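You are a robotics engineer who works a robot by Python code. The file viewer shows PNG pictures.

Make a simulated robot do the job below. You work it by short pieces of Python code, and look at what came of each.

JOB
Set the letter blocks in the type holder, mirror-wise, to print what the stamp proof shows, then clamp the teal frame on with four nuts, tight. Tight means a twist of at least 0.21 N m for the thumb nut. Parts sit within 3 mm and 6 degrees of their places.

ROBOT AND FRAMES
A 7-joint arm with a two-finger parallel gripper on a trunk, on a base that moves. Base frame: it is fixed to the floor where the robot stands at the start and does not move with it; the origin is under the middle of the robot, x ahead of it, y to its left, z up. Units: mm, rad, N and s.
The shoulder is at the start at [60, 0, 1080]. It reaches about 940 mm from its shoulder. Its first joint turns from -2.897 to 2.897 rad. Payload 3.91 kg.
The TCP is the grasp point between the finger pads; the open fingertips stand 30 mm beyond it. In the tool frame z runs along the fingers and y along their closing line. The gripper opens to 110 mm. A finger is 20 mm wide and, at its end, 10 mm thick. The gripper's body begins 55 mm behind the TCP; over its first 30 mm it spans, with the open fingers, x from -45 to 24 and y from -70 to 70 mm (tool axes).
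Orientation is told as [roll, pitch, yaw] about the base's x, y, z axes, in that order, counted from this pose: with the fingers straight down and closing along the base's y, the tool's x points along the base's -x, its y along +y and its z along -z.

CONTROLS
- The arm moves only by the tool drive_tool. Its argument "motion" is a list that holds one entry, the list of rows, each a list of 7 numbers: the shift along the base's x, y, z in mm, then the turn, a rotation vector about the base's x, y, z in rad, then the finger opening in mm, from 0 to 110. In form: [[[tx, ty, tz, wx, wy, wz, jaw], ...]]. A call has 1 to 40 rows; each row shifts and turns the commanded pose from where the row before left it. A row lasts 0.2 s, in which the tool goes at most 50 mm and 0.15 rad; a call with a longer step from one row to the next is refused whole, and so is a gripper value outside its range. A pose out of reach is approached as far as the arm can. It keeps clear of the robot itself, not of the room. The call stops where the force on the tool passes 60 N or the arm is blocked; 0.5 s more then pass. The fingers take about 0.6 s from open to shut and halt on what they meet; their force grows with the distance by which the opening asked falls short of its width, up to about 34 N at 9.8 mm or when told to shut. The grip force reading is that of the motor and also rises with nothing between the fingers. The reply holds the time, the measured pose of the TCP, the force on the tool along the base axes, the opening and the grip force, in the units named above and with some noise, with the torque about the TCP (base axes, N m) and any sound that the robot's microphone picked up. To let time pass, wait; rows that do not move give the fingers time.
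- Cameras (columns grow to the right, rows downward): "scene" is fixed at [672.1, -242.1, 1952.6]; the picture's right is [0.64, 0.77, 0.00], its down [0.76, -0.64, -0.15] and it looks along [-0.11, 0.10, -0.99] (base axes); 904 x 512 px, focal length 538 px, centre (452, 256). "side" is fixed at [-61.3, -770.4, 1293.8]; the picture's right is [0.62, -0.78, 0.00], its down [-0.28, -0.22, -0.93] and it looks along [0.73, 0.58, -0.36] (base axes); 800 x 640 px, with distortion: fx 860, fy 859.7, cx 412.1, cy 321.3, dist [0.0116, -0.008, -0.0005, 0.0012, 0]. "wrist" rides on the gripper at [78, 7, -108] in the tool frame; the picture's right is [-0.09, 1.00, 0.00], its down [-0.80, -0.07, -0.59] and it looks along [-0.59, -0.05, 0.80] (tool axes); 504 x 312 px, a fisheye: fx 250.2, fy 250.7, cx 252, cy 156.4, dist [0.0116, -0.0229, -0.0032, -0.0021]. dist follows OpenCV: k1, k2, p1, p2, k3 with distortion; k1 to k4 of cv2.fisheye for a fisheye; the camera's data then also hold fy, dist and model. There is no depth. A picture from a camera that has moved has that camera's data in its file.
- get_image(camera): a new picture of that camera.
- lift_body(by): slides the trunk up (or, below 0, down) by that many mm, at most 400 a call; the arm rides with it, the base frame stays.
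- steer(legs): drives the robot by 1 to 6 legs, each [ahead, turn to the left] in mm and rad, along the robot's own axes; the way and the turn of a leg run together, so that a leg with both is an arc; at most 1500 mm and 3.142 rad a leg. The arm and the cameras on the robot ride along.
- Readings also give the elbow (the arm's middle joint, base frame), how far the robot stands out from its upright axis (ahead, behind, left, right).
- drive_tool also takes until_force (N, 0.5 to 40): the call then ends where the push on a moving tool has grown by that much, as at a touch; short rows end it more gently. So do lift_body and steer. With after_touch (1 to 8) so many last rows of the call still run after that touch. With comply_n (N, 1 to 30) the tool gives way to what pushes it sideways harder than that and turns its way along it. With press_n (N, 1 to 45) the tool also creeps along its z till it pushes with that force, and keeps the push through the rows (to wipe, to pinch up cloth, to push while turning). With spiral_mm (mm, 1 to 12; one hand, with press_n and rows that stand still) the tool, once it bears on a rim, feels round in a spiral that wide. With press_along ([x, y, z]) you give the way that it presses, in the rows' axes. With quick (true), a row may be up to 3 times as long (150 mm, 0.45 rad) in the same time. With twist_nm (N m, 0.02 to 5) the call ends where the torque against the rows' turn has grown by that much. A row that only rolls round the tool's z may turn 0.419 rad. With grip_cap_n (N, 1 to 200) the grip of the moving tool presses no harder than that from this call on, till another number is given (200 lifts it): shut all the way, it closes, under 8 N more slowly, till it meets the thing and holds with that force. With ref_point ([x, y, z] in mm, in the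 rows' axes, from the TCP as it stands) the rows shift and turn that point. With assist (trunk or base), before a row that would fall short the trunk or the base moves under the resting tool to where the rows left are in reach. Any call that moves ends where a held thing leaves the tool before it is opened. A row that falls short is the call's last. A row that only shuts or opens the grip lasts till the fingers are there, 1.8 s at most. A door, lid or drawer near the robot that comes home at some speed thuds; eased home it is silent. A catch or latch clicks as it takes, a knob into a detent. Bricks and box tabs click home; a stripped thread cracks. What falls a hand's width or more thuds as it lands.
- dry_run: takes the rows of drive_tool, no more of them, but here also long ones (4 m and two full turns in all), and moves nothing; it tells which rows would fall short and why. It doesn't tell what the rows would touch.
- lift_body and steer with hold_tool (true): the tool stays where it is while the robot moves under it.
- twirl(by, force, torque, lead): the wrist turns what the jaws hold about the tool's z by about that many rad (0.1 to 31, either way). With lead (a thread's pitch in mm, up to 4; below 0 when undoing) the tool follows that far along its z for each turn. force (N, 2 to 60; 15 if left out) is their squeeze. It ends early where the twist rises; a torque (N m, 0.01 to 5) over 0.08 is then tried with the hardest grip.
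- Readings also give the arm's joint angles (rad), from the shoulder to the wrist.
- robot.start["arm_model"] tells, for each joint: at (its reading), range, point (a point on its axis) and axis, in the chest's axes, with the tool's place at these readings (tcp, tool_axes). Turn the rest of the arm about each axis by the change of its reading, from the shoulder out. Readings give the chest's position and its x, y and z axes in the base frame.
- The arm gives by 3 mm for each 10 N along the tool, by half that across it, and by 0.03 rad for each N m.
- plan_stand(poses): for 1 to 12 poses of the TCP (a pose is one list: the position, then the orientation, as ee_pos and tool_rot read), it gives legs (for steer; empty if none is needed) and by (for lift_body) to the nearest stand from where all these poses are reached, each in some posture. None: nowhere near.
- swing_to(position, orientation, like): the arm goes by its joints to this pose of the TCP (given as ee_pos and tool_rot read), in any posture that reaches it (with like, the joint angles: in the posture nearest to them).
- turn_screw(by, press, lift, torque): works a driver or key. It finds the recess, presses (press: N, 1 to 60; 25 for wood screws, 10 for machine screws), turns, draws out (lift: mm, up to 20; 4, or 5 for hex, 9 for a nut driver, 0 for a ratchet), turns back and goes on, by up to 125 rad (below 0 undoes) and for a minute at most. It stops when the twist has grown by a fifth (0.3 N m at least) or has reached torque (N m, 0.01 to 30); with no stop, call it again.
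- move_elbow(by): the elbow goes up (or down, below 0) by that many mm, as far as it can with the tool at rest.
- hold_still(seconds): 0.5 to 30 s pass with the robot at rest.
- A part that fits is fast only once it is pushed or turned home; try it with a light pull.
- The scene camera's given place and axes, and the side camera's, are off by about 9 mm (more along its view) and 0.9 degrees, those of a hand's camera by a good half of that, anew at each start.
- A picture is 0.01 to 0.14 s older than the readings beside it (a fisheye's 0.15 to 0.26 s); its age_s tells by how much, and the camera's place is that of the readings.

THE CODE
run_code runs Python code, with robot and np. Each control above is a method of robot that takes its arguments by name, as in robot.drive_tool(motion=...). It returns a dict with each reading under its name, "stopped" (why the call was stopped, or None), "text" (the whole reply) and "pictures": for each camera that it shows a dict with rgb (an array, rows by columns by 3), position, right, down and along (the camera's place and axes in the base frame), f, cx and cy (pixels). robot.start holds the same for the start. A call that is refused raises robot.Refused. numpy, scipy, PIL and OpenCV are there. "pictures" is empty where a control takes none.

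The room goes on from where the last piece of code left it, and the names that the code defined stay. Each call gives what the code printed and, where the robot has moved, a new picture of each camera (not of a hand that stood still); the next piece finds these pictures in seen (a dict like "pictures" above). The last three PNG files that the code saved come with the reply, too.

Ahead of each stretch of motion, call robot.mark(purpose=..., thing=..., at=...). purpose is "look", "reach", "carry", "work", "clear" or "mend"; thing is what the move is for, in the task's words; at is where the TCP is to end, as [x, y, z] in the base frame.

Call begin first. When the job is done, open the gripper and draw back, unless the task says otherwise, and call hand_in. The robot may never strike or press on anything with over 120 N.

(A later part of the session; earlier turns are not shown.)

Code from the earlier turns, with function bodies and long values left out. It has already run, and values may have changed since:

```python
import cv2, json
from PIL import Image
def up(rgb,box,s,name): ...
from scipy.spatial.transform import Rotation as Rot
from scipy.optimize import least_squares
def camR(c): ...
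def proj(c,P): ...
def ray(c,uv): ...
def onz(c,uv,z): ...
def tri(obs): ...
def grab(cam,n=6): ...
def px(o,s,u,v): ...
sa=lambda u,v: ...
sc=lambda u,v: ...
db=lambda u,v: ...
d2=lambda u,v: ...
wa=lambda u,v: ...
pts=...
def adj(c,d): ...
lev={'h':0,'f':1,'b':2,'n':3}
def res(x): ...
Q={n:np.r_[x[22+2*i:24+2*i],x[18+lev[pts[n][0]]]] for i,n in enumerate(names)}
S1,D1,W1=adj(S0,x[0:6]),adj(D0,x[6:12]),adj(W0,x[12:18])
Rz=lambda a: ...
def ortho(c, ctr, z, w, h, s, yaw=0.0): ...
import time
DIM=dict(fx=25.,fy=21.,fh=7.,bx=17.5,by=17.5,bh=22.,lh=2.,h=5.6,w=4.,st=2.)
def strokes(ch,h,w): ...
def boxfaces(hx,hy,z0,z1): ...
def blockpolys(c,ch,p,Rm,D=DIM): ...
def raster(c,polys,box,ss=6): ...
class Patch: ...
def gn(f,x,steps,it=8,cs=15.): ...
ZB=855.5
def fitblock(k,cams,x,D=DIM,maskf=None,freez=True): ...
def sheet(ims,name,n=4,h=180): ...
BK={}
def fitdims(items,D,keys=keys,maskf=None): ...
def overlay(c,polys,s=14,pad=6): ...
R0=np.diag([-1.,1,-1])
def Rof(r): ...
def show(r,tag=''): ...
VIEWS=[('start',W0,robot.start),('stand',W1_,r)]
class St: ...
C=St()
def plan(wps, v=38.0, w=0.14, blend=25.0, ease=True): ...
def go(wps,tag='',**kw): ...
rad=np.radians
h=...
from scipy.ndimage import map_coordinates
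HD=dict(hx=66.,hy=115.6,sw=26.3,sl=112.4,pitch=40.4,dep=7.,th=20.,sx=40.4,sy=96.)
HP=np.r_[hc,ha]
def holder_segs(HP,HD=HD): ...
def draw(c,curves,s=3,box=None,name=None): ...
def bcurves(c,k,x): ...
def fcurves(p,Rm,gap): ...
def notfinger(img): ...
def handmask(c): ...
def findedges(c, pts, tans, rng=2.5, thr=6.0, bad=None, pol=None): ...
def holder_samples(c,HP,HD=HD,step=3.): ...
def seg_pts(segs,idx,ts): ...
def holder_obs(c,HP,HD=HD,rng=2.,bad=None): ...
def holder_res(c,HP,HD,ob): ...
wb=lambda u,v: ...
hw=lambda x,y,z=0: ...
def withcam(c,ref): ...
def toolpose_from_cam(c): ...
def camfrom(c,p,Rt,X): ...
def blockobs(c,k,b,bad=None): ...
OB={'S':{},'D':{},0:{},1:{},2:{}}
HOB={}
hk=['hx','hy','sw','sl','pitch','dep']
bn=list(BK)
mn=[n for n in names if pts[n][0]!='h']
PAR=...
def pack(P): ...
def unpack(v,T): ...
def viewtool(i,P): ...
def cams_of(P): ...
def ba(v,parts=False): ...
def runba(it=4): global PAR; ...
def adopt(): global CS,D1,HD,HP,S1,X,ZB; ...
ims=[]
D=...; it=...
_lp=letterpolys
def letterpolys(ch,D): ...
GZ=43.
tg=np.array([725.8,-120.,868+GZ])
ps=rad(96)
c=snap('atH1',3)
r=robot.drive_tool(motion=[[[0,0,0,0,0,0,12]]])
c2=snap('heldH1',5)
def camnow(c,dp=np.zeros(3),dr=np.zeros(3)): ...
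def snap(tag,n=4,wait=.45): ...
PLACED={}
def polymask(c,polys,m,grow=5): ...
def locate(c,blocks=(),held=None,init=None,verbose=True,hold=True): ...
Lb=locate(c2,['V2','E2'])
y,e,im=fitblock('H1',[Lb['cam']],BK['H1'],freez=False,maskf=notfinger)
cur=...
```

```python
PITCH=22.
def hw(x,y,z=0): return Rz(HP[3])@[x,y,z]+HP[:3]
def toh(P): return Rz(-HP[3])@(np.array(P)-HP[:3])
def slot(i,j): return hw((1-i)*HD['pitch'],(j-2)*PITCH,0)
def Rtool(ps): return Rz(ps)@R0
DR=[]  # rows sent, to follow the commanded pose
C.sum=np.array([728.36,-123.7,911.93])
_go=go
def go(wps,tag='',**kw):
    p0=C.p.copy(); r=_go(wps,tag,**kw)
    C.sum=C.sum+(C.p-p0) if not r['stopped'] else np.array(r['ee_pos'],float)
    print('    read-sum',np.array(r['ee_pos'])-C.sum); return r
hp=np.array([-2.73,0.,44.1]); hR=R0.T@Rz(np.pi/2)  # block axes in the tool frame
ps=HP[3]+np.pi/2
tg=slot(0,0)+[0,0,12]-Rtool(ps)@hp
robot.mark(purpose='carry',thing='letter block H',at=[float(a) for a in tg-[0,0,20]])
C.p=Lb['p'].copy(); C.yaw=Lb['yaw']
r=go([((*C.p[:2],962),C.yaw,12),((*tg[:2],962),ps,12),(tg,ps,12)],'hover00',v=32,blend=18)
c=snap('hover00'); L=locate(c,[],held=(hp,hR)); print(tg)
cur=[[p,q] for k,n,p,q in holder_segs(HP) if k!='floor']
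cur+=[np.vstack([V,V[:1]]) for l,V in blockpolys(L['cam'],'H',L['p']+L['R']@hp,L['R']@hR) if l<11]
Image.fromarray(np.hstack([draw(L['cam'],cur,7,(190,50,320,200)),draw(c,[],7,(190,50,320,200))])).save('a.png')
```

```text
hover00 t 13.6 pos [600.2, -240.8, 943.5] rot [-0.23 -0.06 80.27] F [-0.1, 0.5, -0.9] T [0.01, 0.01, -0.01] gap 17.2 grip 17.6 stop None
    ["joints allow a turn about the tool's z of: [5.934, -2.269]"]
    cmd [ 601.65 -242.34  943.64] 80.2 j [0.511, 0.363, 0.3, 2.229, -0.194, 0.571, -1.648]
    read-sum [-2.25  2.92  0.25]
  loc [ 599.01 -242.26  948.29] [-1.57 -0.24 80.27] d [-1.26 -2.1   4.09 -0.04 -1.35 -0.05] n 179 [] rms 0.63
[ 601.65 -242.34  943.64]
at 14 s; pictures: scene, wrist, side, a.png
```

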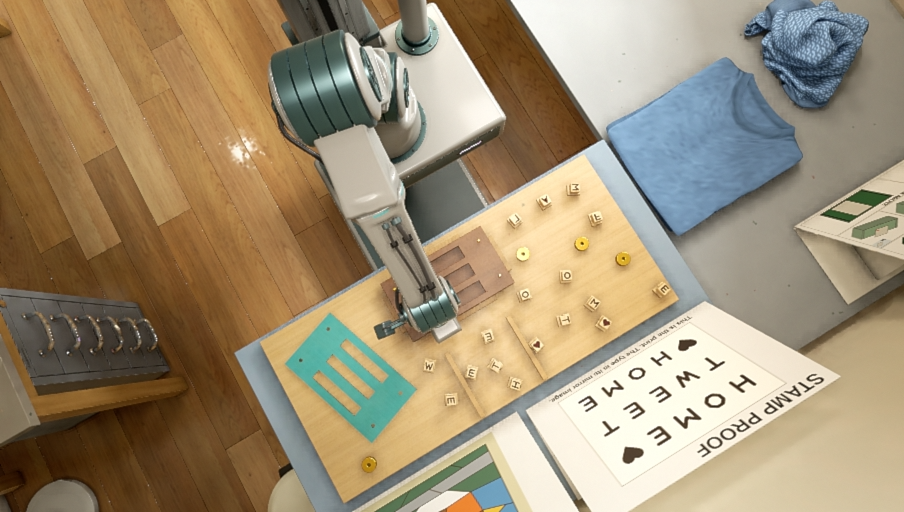

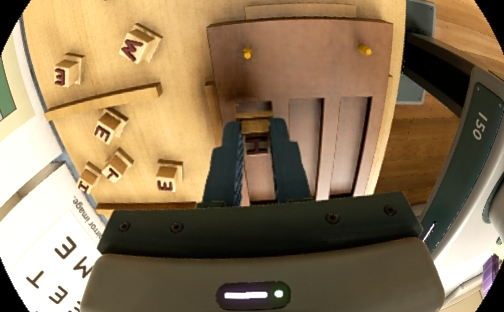

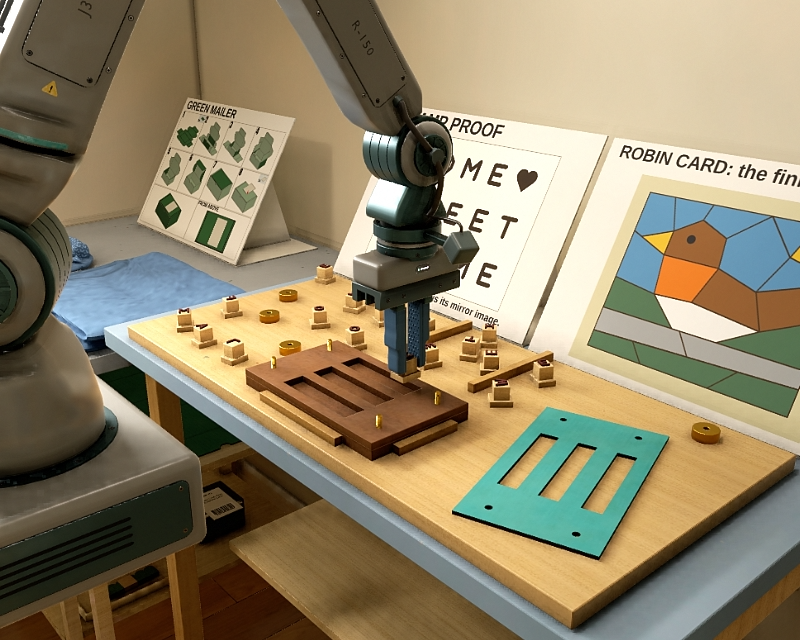

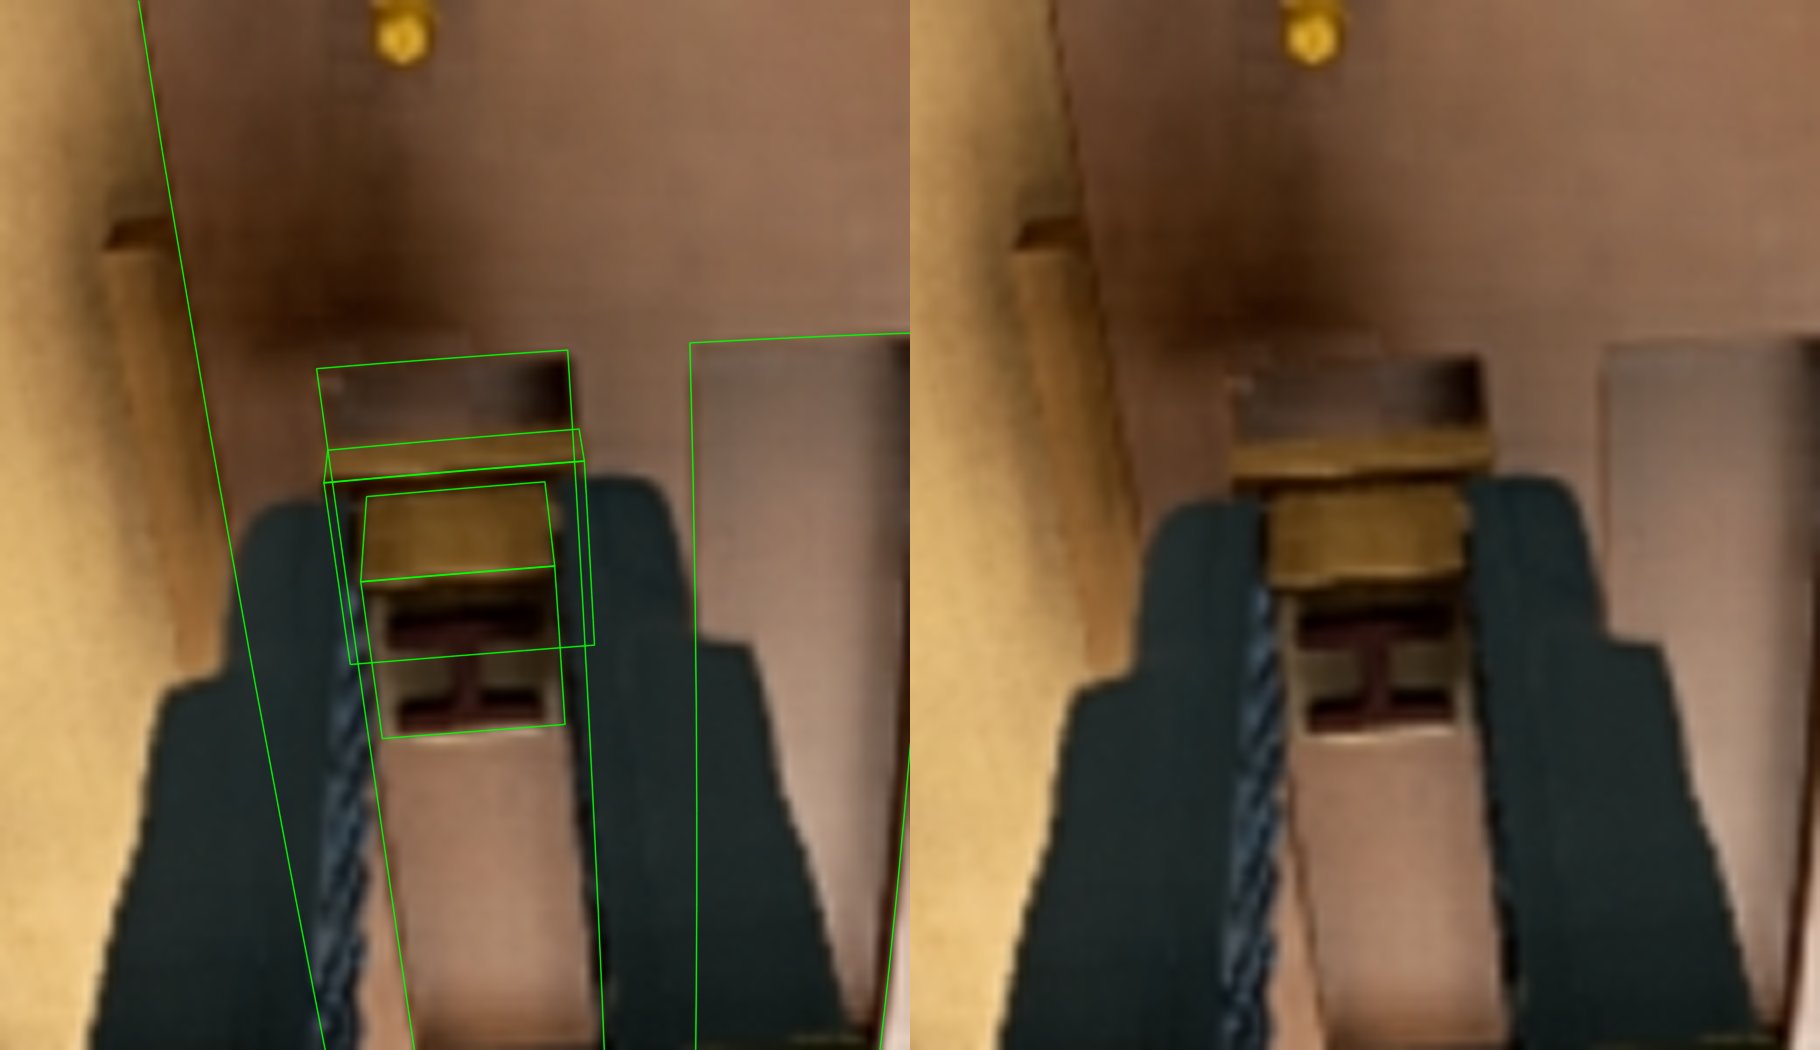

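```python
cc=camnow(c)
im=draw(cc,[[p,q] for k,n,p,q in holder_segs(HP)],7,(190,0,420,210))
ob=L['ob']
for uv in ob[2]: cv2.circle(im,tuple(np.round((uv-[190,0]+.5)*7).astype(int)),2,(255,0,0),-1)
Image.fromarray(im).save('a.png')
draw(c,[],7,(190,0,420,210),'b.png');
```

```text
at 14 s; pictures: a.png, b.png
```

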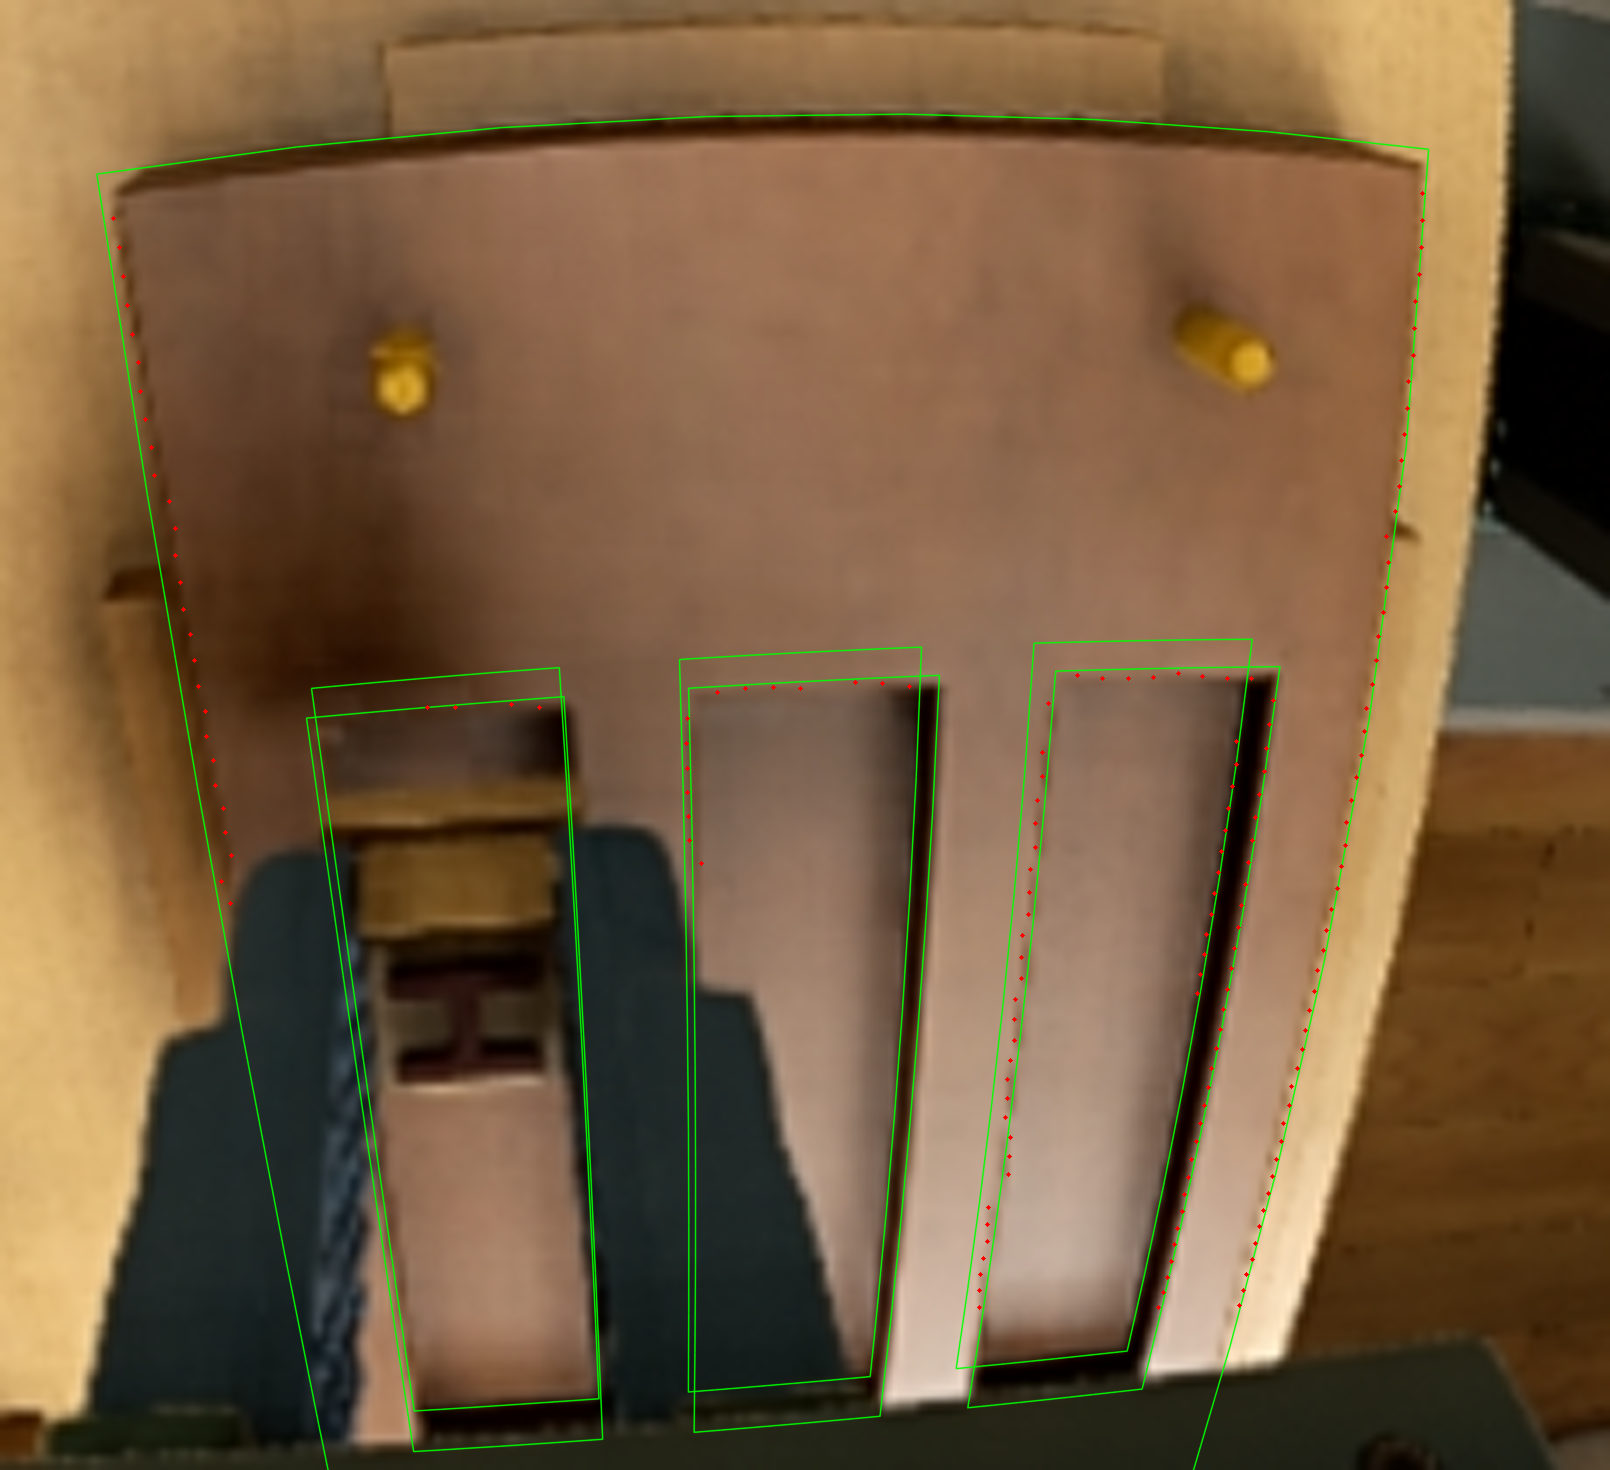

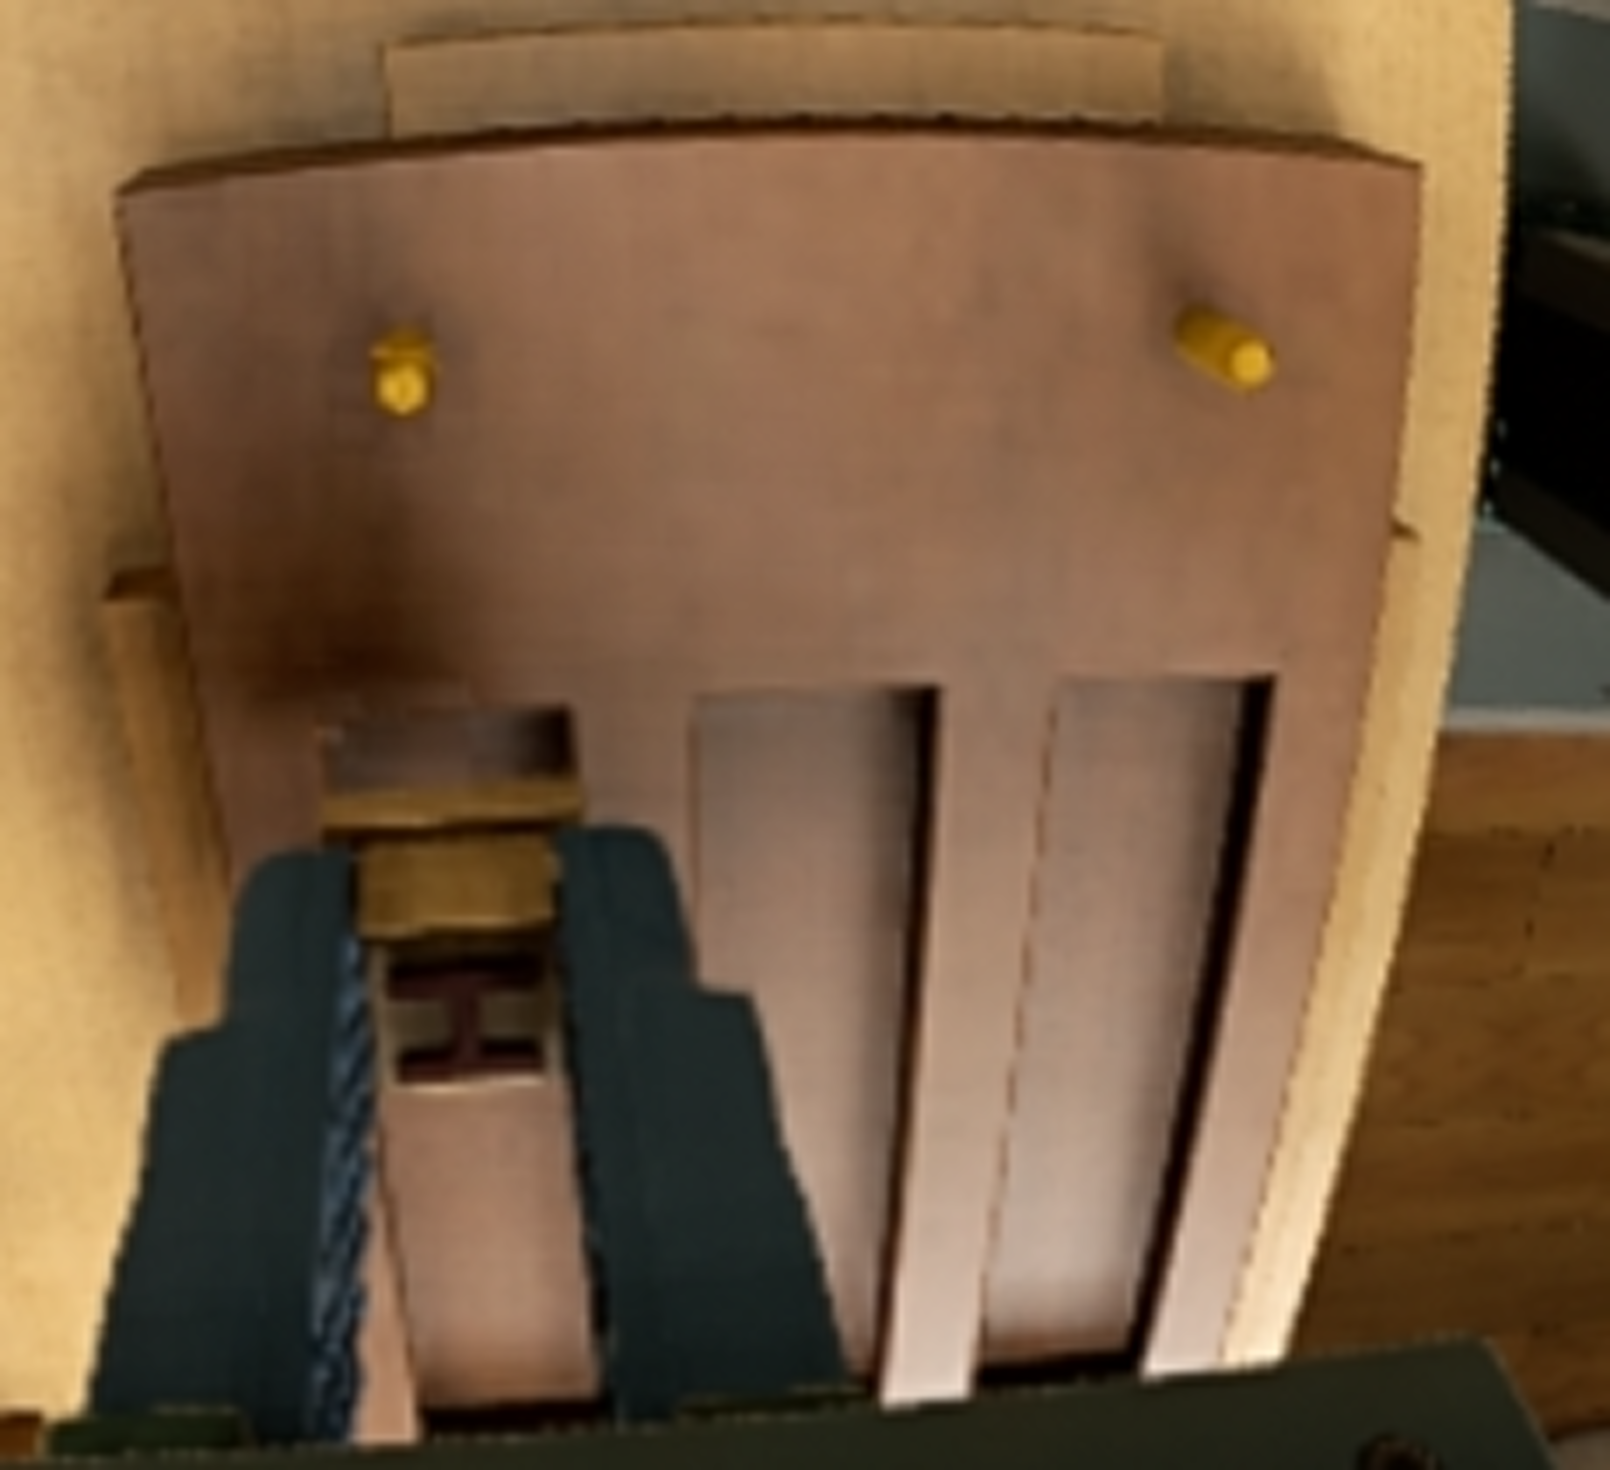

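```python
del VIEWS[3]
def holder_samples(c,HP,HD=HD,step=3.):
    idx=[];ts=[];pol=[]
    for i,(k,n,p,q) in enumerate(holder_segs(HP,HD)):
        if k=='floor': continue
        L=np.linalg.norm(q-p); t=np.arange(2.5,L-2.4,step)/L; P=p+np.outer(t,q-p)
        face=(c['position']-P)@n; a=proj(c,P); tt=proj(c,P+(q-p)/L)-a; tt/=np.linalg.norm(tt,axis=1)[:,None]
        dd=proj(c,P-[0,0,7 if k=='rim' else 10])-a; sl=np.abs(dd[:,0]*tt[:,1]-dd[:,1]*tt[:,0])
        if k=='rim': keep=(face<0)&(sl>1.2); po=np.ones(len(t))
        else: keep=(face<0)|(sl>1.2); po=np.where(face<0,2.,-1.)
        idx+=[i]*keep.sum(); ts+=list(t[keep]); pol+=list(po[keep])
    return np.array(idx,int),np.array(ts),np.array(pol)
def findedges2(c,P,T,N,rng=2.,thr=10.,bad=None,gray=None):
    # N: 3D direction toward the bright side
    q=proj(c,P); t=proj(c,P+T*.5)-q; t/=np.linalg.norm(t,axis=1)[:,None]; n=np.c_[-t[:,1],t[:,0]]
    n*=np.sign(np.sum(n*(proj(c,P+N*.5)-q),1))[:,None]
    H,Wd=c['rgb'].shape[:2]; ok=(q[:,0]>3)&(q[:,0]<Wd-4)&(q[:,1]>2)&(q[:,1]<H-3)
    if bad is not None: ok&=~bad[q[:,1].clip(0,H-1).astype(int),q[:,0].clip(0,Wd-1).astype(int)]
    s=np.arange(-rng-.5,rng+.51,.25); g=c['rgb'].astype(float)@[.3,.59,.11] if gray is None else gray
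    xy=q[:,None,None,:]+n[:,None,None,:]*s[None,:,None,None]+t[:,None,None,:]*np.array([-1,0,1])[None,None,:,None]
    pr=map_coordinates(g,[xy[...,1],xy[...,0]],order=3,mode='nearest').mean(2)
    d=pr[:,4:]-pr[:,:-4]; s2=s[2:-2]
    i=d.argmax(1); ok&=(i>0)&(i<d.shape[1]-1); i=i.clip(1,d.shape[1]-2); k=np.arange(len(i))
    a,b,e=d[k,i-1],d[k,i],d[k,i+1]; off=s2[i]+.25*.5*(a-e)/np.minimum(a-2*b+e,-1e-9); ok&=b>thr
    return np.where(ok)[0],(q+n*off[:,None])[ok],n[ok],b[ok]
def holder_obs(c,HP,HD=HD,rng=2.,bad=None):
    idx,ts,pol=holder_samples(c,HP,HD); sg=holder_segs(HP,HD); P,T=seg_pts(sg,idx,ts); N=np.array([s[1] for s in sg])[idx]*np.sign(pol)[:,None]
    j,uv,n,g=findedges2(c,P,T,N,rng,bad=bad); return idx[j],ts[j],uv,n,g,pol[j]
EB=np.zeros(4)
def holder_res(c,HP,HD,ob,eb=None):
    eb=EB if eb is None else eb; o=0 if c.get('model')=='fisheye' else 2
    P,T=seg_pts(holder_segs(HP,HD),ob[0],ob[1]); return np.sum((proj(c,P)-ob[2])*ob[3],1)+np.where(ob[5]==2,eb[o+1],eb[o])
# stud tips, read by hand
STUD={(4,1,-1):px((190,0),7,402,388),(4,-1,-1):px((190,0),7,1251,361),(3,1,1):px((150,0),5,1224,866),(3,-1,1):px((150,0),5,1529,912),(2,1,1):px((60,0),4,1327,577),(2,-1,1):px((60,0),4,1559,630),
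('D',-1,1):db(494,467),('D',1,1):db(718,398),('D',-1,-1):db(915,701),('D',1,-1):db(1149,609)}
PAR['dv']=np.vstack([PAR['dv'],Lb['d'],[-.5,-1,2,0,0,0]]); PAR['EB']=np.zeros(4); PAR['ST']=np.array([40.,95.,16.])
_ba=ba
def ba(v,parts=False):
    global EB
    P=unpack(v,PAR); EB=P['EB']; o=_ba(v,True); pri=o.pop('pri'); cs=cams_of(P); a=P['ST']
    o['stud']=np.concatenate([(proj(cs[k],Rz(P['HP'][3])@[sx*a[0],sy*a[1],a[2]]+P['HP'][:3])[0]-uv)/.25 for (k,sx,sy),uv in STUD.items()])
    o['pri']=np.r_[pri,P['EB']/.3,(P['HD'][5]-7)/.01]
    return o if parts else np.concatenate(list(o.values()))
def reobs(keys,rng=2.5,blocks=True):
    cs=cams_of(PAR)
    for key in keys:
        c=cs[key]; bad=handmask(c) if key not in ('S','D') else None
        if key in HELD:
            p,Rt=viewtool(key,PAR); bad=polymask(c,blockpolys(c,'H',p+Rt@hp,Rt@hR),bad,9)
        HOB[key]=holder_obs(c,HP,HD,rng,bad)
        if blocks:
            OB[key]={}
            for k in BK:
                if k=='H1' and key in HELD: continue
                o=blockobs(c,k,BK[k],bad)
                if o: OB[key][k]=o[0]
        print(key,list(OB[key]),len(HOB[key][0]))
HELD=[3,4]; DIM.update(bx=17.8,by=17.5)
reobs(['S','D',0,1,2,3,4],3.); runba(2); adopt(); print(PAR['EB'],PAR['ST'])
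reobs(['S','D',0,1,2,3,4],1.5); runba(2); adopt(); print(PAR['EB'],PAR['ST'])
for i in range(5): print(viewtool(i,PAR)[0]-VIEWS[i][2]['ee_pos'])
c=CS[4]; im=draw(c,[[p,q] for k,n,p,q in holder_segs(HP) if k!='floor'],7,(190,0,420,210))
for uv in HOB[4][2]: cv2.circle(im,tuple(np.round((uv-[190,0]+.5)*7).astype(int)),2,(255,0,0),-1)
Image.fromarray(im).save('a.png')
```

```text
S ['M1', 'M2', 'T1', 'T2', 'V1', 'V2', 'H1', 'H2', 'E1', 'E2', 'E3', 'E4', 'W', 'O1', 'O2', 'A', 'L', 'F'] 158
D ['M1', 'M2', 'T1', 'T2', 'V1', 'V2', 'H1', 'H2', 'E1', 'E2', 'E3', 'E4', 'W', 'O1', 'O2', 'A', 'L', 'F'] 356
0 ['E2', 'O1', 'O2', 'A', 'L', 'F'] 292
1 ['M1', 'T2', 'V2', 'H1', 'H2', 'E2', 'E3', 'E4', 'W', 'O1', 'O2', 'A', 'L', 'F'] 142
2 ['V2', 'H1'] 178
3 ['V2'] 169
4 ['T2', 'E3', 'E4', 'W'] 165
S [ -4.13   5.98 -12.85  -0.72   0.57  -0.16]
D [ 2.51 -3.62  1.61 -0.32 -0.11  0.02]
X [ 7.23 -1.47 -4.72 -0.05 -0.08  0.33]
dv
 [[ 0.71  1.04  0.5   0.05  0.05  0.11]
 [ 0.57  1.49  0.33  0.09  0.11 -0.01]
 [-0.11 -1.27  0.01  0.07 -0.06  0.01]
 [-1.52 -0.62 -1.08  0.06  0.02 -0.13]
 [ 0.48 -0.83  1.16  0.08 -0.04  0.04]]
HP [ 570.22 -189.12  888.04   -9.75] {'hx': 65.6, 'hy': 114.41, 'sw': 26.94, 'sl': 111.98, 'pitch': 39.88, 'dep': 7.0} zb [868.59] [872.09 866.9  879.77] F [9.7  1.63]
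{'blk': (126, 0.4), 'hol': (1460, 0.47), 'man': (118, 0.7), 'fw': (12, 0.81), 'fl': (4, 0.65), 'fs': (18, 0.46), 'stud': (20, 1.32), 'pri': (55, 0.73)}
[ 0.14  0.58 -0.04  0.31] [39.86 94.76 13.74]
S ['M1', 'M2', 'T1', 'T2', 'V1', 'V2', 'H1', 'H2', 'E1', 'E2', 'E3', 'E4', 'W', 'O1', 'O2', 'A', 'L', 'F'] 158
D ['M1', 'M2', 'T1', 'T2', 'V1', 'V2', 'H1', 'H2', 'E1', 'E2', 'E3', 'E4', 'W', 'O1', 'O2', 'A', 'L', 'F'] 358
0 ['E2', 'O1', 'O2', 'A', 'L', 'F'] 281
1 ['M1', 'M2', 'T2', 'V2', 'H1', 'H2', 'E2', 'E3', 'E4', 'W', 'O1', 'O2', 'A', 'L', 'F'] 147
2 ['V2', 'H1'] 177
3 ['V2'] 166
4 ['T2', 'E3', 'E4', 'W'] 171
S [ -4.1    6.46 -13.22  -0.75   0.58  -0.17]
D [ 2.8  -3.18  1.64 -0.32 -0.1   0.01]
X [ 7.29 -1.47 -4.85 -0.04 -0.07  0.32]
dv
 [[ 0.74  0.81  0.68  0.05  0.06  0.1 ]
 [ 0.48  1.42  0.22  0.09  0.08 -0.02]
 [-0.11 -1.2  -0.03  0.08 -0.05  0.03]
 [-1.51 -0.56 -1.09  0.06  0.02 -0.12]
 [ 0.5  -0.74  1.16  0.04 -0.06  0.02]]
HP [ 570.23 -189.15  888.1    -9.76] {'hx': 65.6, 'hy': 114.35, 'sw': 26.87, 'sl': 111.91, 'pitch': 39.86, 'dep': 7.0} zb [868.75] [872.28 867.11 879.91] F [9.71 1.68]
{'blk': (128, 0.46), 'hol': (1458, 0.3), 'man': (118, 0.68), 'fw': (12, 0.81), 'fl': (4, 0.64), 'fs': (18, 0.49), 'stud': (20, 1.35), 'pri': (55, 0.73)}
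[0.17 0.54 0.03 0.31] [39.85 94.72 13.8 ]
[ 1.69  0.28 -0.31]
[0.39 1.34 0.05]
[-0.05 -0.46  0.96]
[-1.38  0.47  0.57]
[ 0.57 -0.1   1.87]
at 14 s; pictures: a.png
```

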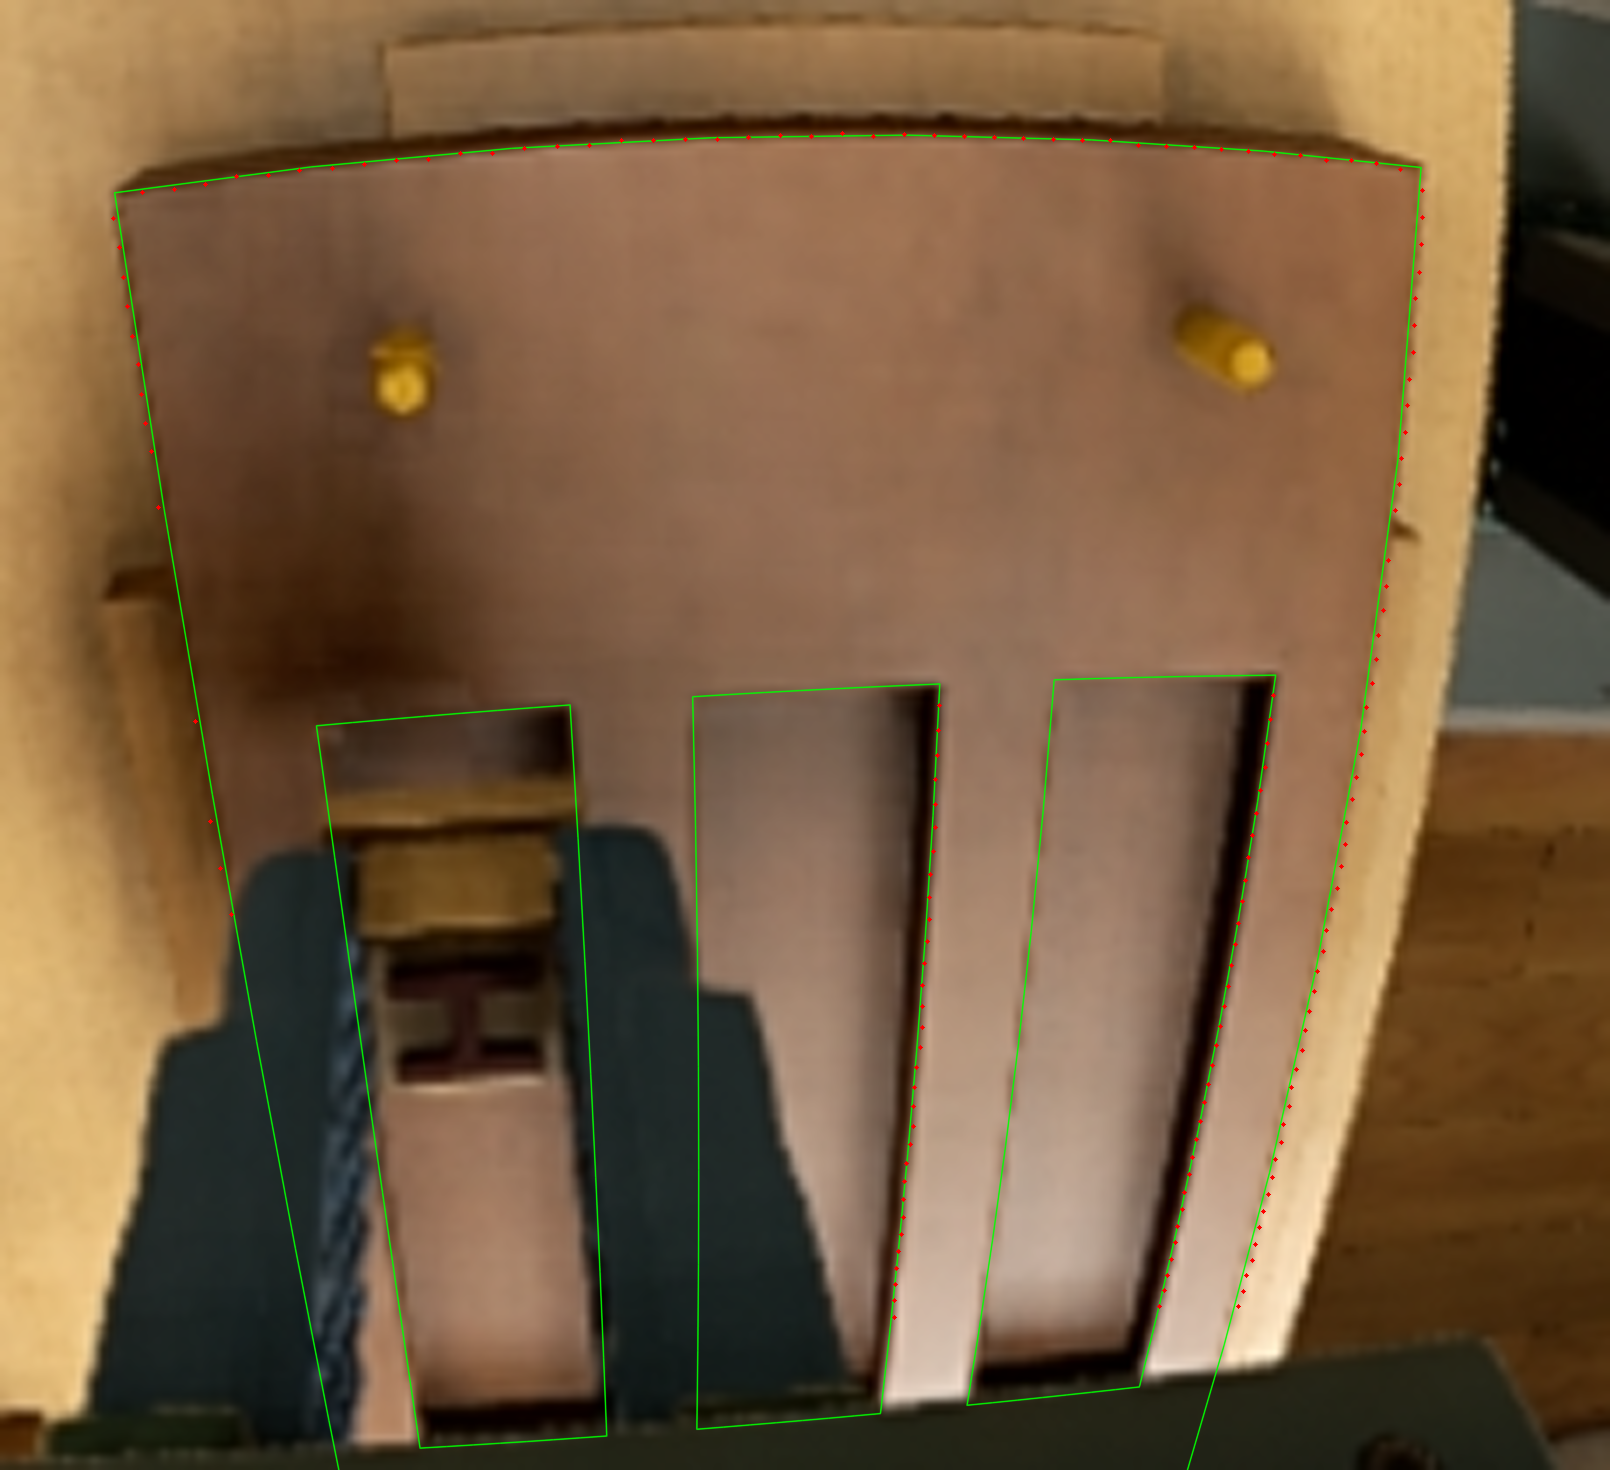

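```python
def locate(c,blocks=(),held=None,init=None,verbose=True,hold=True):
    p0,Rt0=toolpose_from_cam(c); d=np.zeros(6) if init is None else np.array(init,float); hm=handmask(c)
    mk=lambda d:camfrom(c,p0+d[:3],Rot.from_rotvec(d[3:]).as_matrix()@Rt0,X)
    bo=[]; d0=np.r_[0,-.5,0,np.radians([.05,0,0])]
    for rng in (5,3,1.5,1.5):
        cc=mk(d); bad=hm.copy()
        for k,b in PLACED.items(): bad=polymask(cc,blockpolys(cc,k[0],b[:3],Rz(b[3])),bad,7)
        if held is not None:
            Rt=Rot.from_rotvec(d[3:]).as_matrix()@Rt0
            bad=polymask(cc,blockpolys(cc,'H',p0+d[:3]+Rt@held[0],Rt@held[1]),bad,9)
        ob=holder_obs(cc,HP,HD,rng,bad)
        if not hold or len(ob[0])<25: ob=None
        if rng in (5,3):
            bo=[(k,blockobs(cc,k,BK[k],hm)) for k in blocks]; bo=[(BK[k][:3]+[0,0,18],o[0],k) for k,o in bo if o]
        def f(d):
            cc=mk(d); o=[(d-d0)/np.r_[[1.5]*3,[.0015]*3]]
            if ob is not None: o.append(holder_res(cc,HP,HD,ob)/.7)
            for P,uv,k in bo: o.append((proj(cc,P)[0]-uv)/.35)
            return np.concatenate(o)
        st=np.r_[[.01]*3,[1e-5]*3]
        for it in range(2):
            r0=f(d); J=np.array([f(d+np.eye(6)[i]*st[i])-r0 for i in range(6)]).T; e=np.zeros(6)
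            for q in range(6):
                w=1/(1+((r0+J@e)/(1. if q else 5.))**2); w[:6]=1; e=-np.linalg.solve((J.T*w)@J,(J.T*w)@r0)
            d=d+e*st
    fun=f(d); Rt=Rot.from_rotvec(d[3:]).as_matrix()@Rt0; e=Rot.from_matrix(Rt@R0).as_euler('xyz'); p=p0+d[:3]
    if verbose: print('  loc',p,np.degrees(e),'d',d*[1,1,1,57.3,57.3,57.3],'n',0 if ob is None else len(ob[0]),[k for P,uv,k in bo],'rms',round(float(np.sqrt(np.mean(fun[6:]**2))),2) if len(fun)>6 else None)
    return dict(p=p,R=Rt,yaw=e[2],e=e,cam=mk(d),d=d,ob=ob,bo=bo)
def heldfit(L,ch,hp,hR,rot=False):
    c=L['cam']; y=np.r_[hp[:2],0.]
    pl=lambda y:blockpolys(c,ch,L['p']+L['R']@np.r_[y[:2],hp[2]],L['R']@Rz(y[2] if len(y)>2 else 0)@hR)
    if not rot: y=y[:2]
    for rep in range(2):
        pa=Patch(c,pl(y),maskf=notfinger); y,e=gn(lambda y:pa.res(c,pl(y)),y,[.2,.2,.02][:len(y)])
    return y,e,pa.res(c,pl(y),True),pl(y)
hp=np.array([-2.7,0,viewtool(3,PAR)[0][2]-ZB]); print(hp)
c=VIEWS[4][1]; L=locate(c,['W','E3','E4','T2'],held=(hp,hR)); print(viewtool(4,PAR)[0])
y,e,im,pl=heldfit(L,'H',hp,hR); print(y,e); hp[:2]=y
D,e=fitdims([(L['cam'],'H',L['p']+L['R']@hp,L['R']@hR)],DIM,maskf=notfinger); print({k:round(float(v),2) for k,v in D.items()},e)
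print('block in holder',toh(L['p']+L['R']@hp),'want',toh(slot(0,0)),'yaw',np.degrees(L['yaw']-HP[3])-90)
sheet([overlay(L['cam'],pl),im],'a.png',1,700)
# brightness across the foot's front face
cc=L['cam']; s=np.arange(-16,16.01,.5)
P=(np.c_[s,np.full(len(s),-10.5 if (L['R']@hR)[:,1]@(cc['position']-L['p'])<0 else 10.5),np.full(len(s),3.5)])@(L['R']@hR).T+L['p']+L['R']@hp
q=proj(cc,P); g=cc['rgb'].astype(float); print(np.c_[s,map_coordinates(g[...,1]-g[...,2],[q[:,1],q[:,0]],order=1),map_coordinates(g[...,1],[q[:,1],q[:,0]],order=1)][np.abs(s)>10].T.round(1))
```

```text
[-2.7   0.   43.32]
  loc [ 600.82 -240.94  945.33] [-0.24 -0.11 80.34] d [ 0.55 -0.78  1.13  0.06 -0.01  0.02] n 171 ['W', 'E3', 'E4', 'T2'] rms 0.23
[ 600.77 -240.9   945.37]
[-2.37  0.23] 12.362408895422472
{'fx': 24.81, 'fy': 20.59, 'fh': 6.54, 'bx': 17.28, 'by': 16.0, 'bh': 22.65, 'lh': 3.57, 'h': 5.79, 'w': 4.78, 'st': 1.7} 10.8872748171267
block in holder [ 38.88 -43.41  13.92] want [ 39.86 -44.     0.  ] yaw 0.09906811096639956
[[-16.  -15.5 -15.  -14.5 -14.  -13.5 -13.  -12.5 -12.  -11.5 -11.  -10.5  10.5  11.   11.5  12.   12.5  13.   13.5  14.   14.5  15.   15.5  16. ]
 [ 20.7  20.9  21.3  22.3  24.2  28.1  32.8  37.5  41.2  43.1  44.   43.9  41.   40.1  38.1  35.   28.6  23.8  20.6  19.1  18.3  18.3  18.8  19. ]
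 [ 60.3  58.7  58.2  58.8  60.9  64.8  68.2  71.5  74.1  76.   78.1  79.8  69.8  69.6  69.9  71.   71.5  75.3  79.7  81.8  82.1  82.4  83.4  85. ]]
at 14 s; pictures: a.png
```

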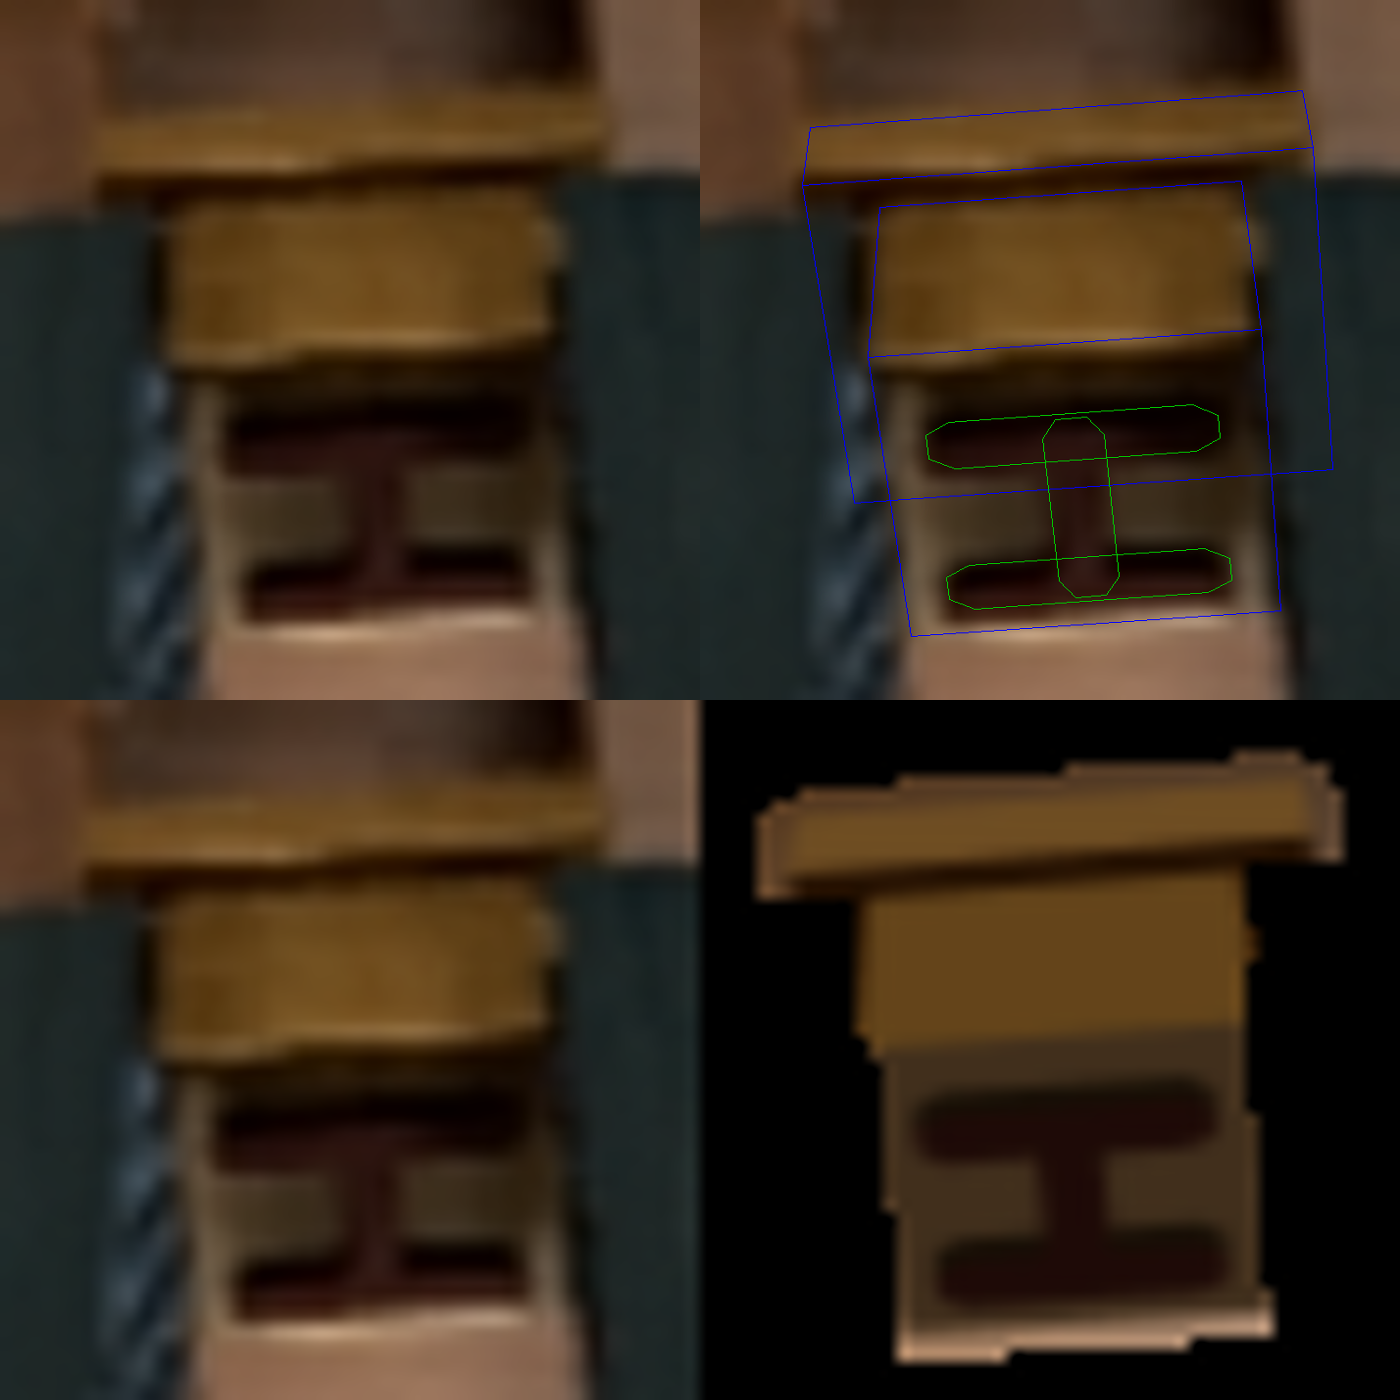

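```python
DIM.update(fx=25.4,fy=21.,bx=17.7,by=17.,bh=23.,lh=2.8,h=5.7,w=4.6,st=2.3)
hp[1]=0.1
def err(L,hp,tgt):
    b=L['p']+L['R']@hp; e=toh(b)-toh(tgt); print('  block-slot (across, along, up)',e,'yaw',round(((np.degrees(L['yaw']-HP[3])%180)-90),2)); return e,b
e,b=err(L,hp,slot(0,0))
C.p=L['p'].copy(); C.yaw=L['yaw']
tg=slot(0,0)+[0,0,2.5]-L['R']@hp
r=go([(tg,HP[3]+np.pi/2,12)],'rim00',v=6)
c=snap('rim00'); L=locate(c,['W','E3','E4','T2'],held=(hp,hR)); e,b=err(L,hp,slot(0,0))
```

```text
block-slot (across, along, up) [-0.85  0.59 13.92] yaw 0.1
rim00 t 14.8 pos [602.1, -241.8, 931.4] rot [-0.23 -0.06 80.27] F [-0.5, -0.5, 0.1] T [0.0, 0.0, 0.0] gap 17.1 grip 18.0 stop None
    ["joints allow a turn about the tool's z of: [5.934, -2.269]"]
    cmd [ 601.57 -241.67  933.91] 80.24 j [0.501, 0.394, 0.288, 2.231, -0.211, 0.538, -1.634]
    read-sum [-1.09  2.66 -0.43]
  loc [ 602.09 -241.98  932.15] [-0.29 -0.15 80.36] d [-0.11 -0.23 -0.54  0.04 -0.01 -0.02] n 161 ['W', 'E3', 'E4', 'T2'] rms 0.23
  block-slot (across, along, up) [ 0.6  -0.18  0.73] yaw 0.12
at 15 s; pictures: scene, wrist, side
```

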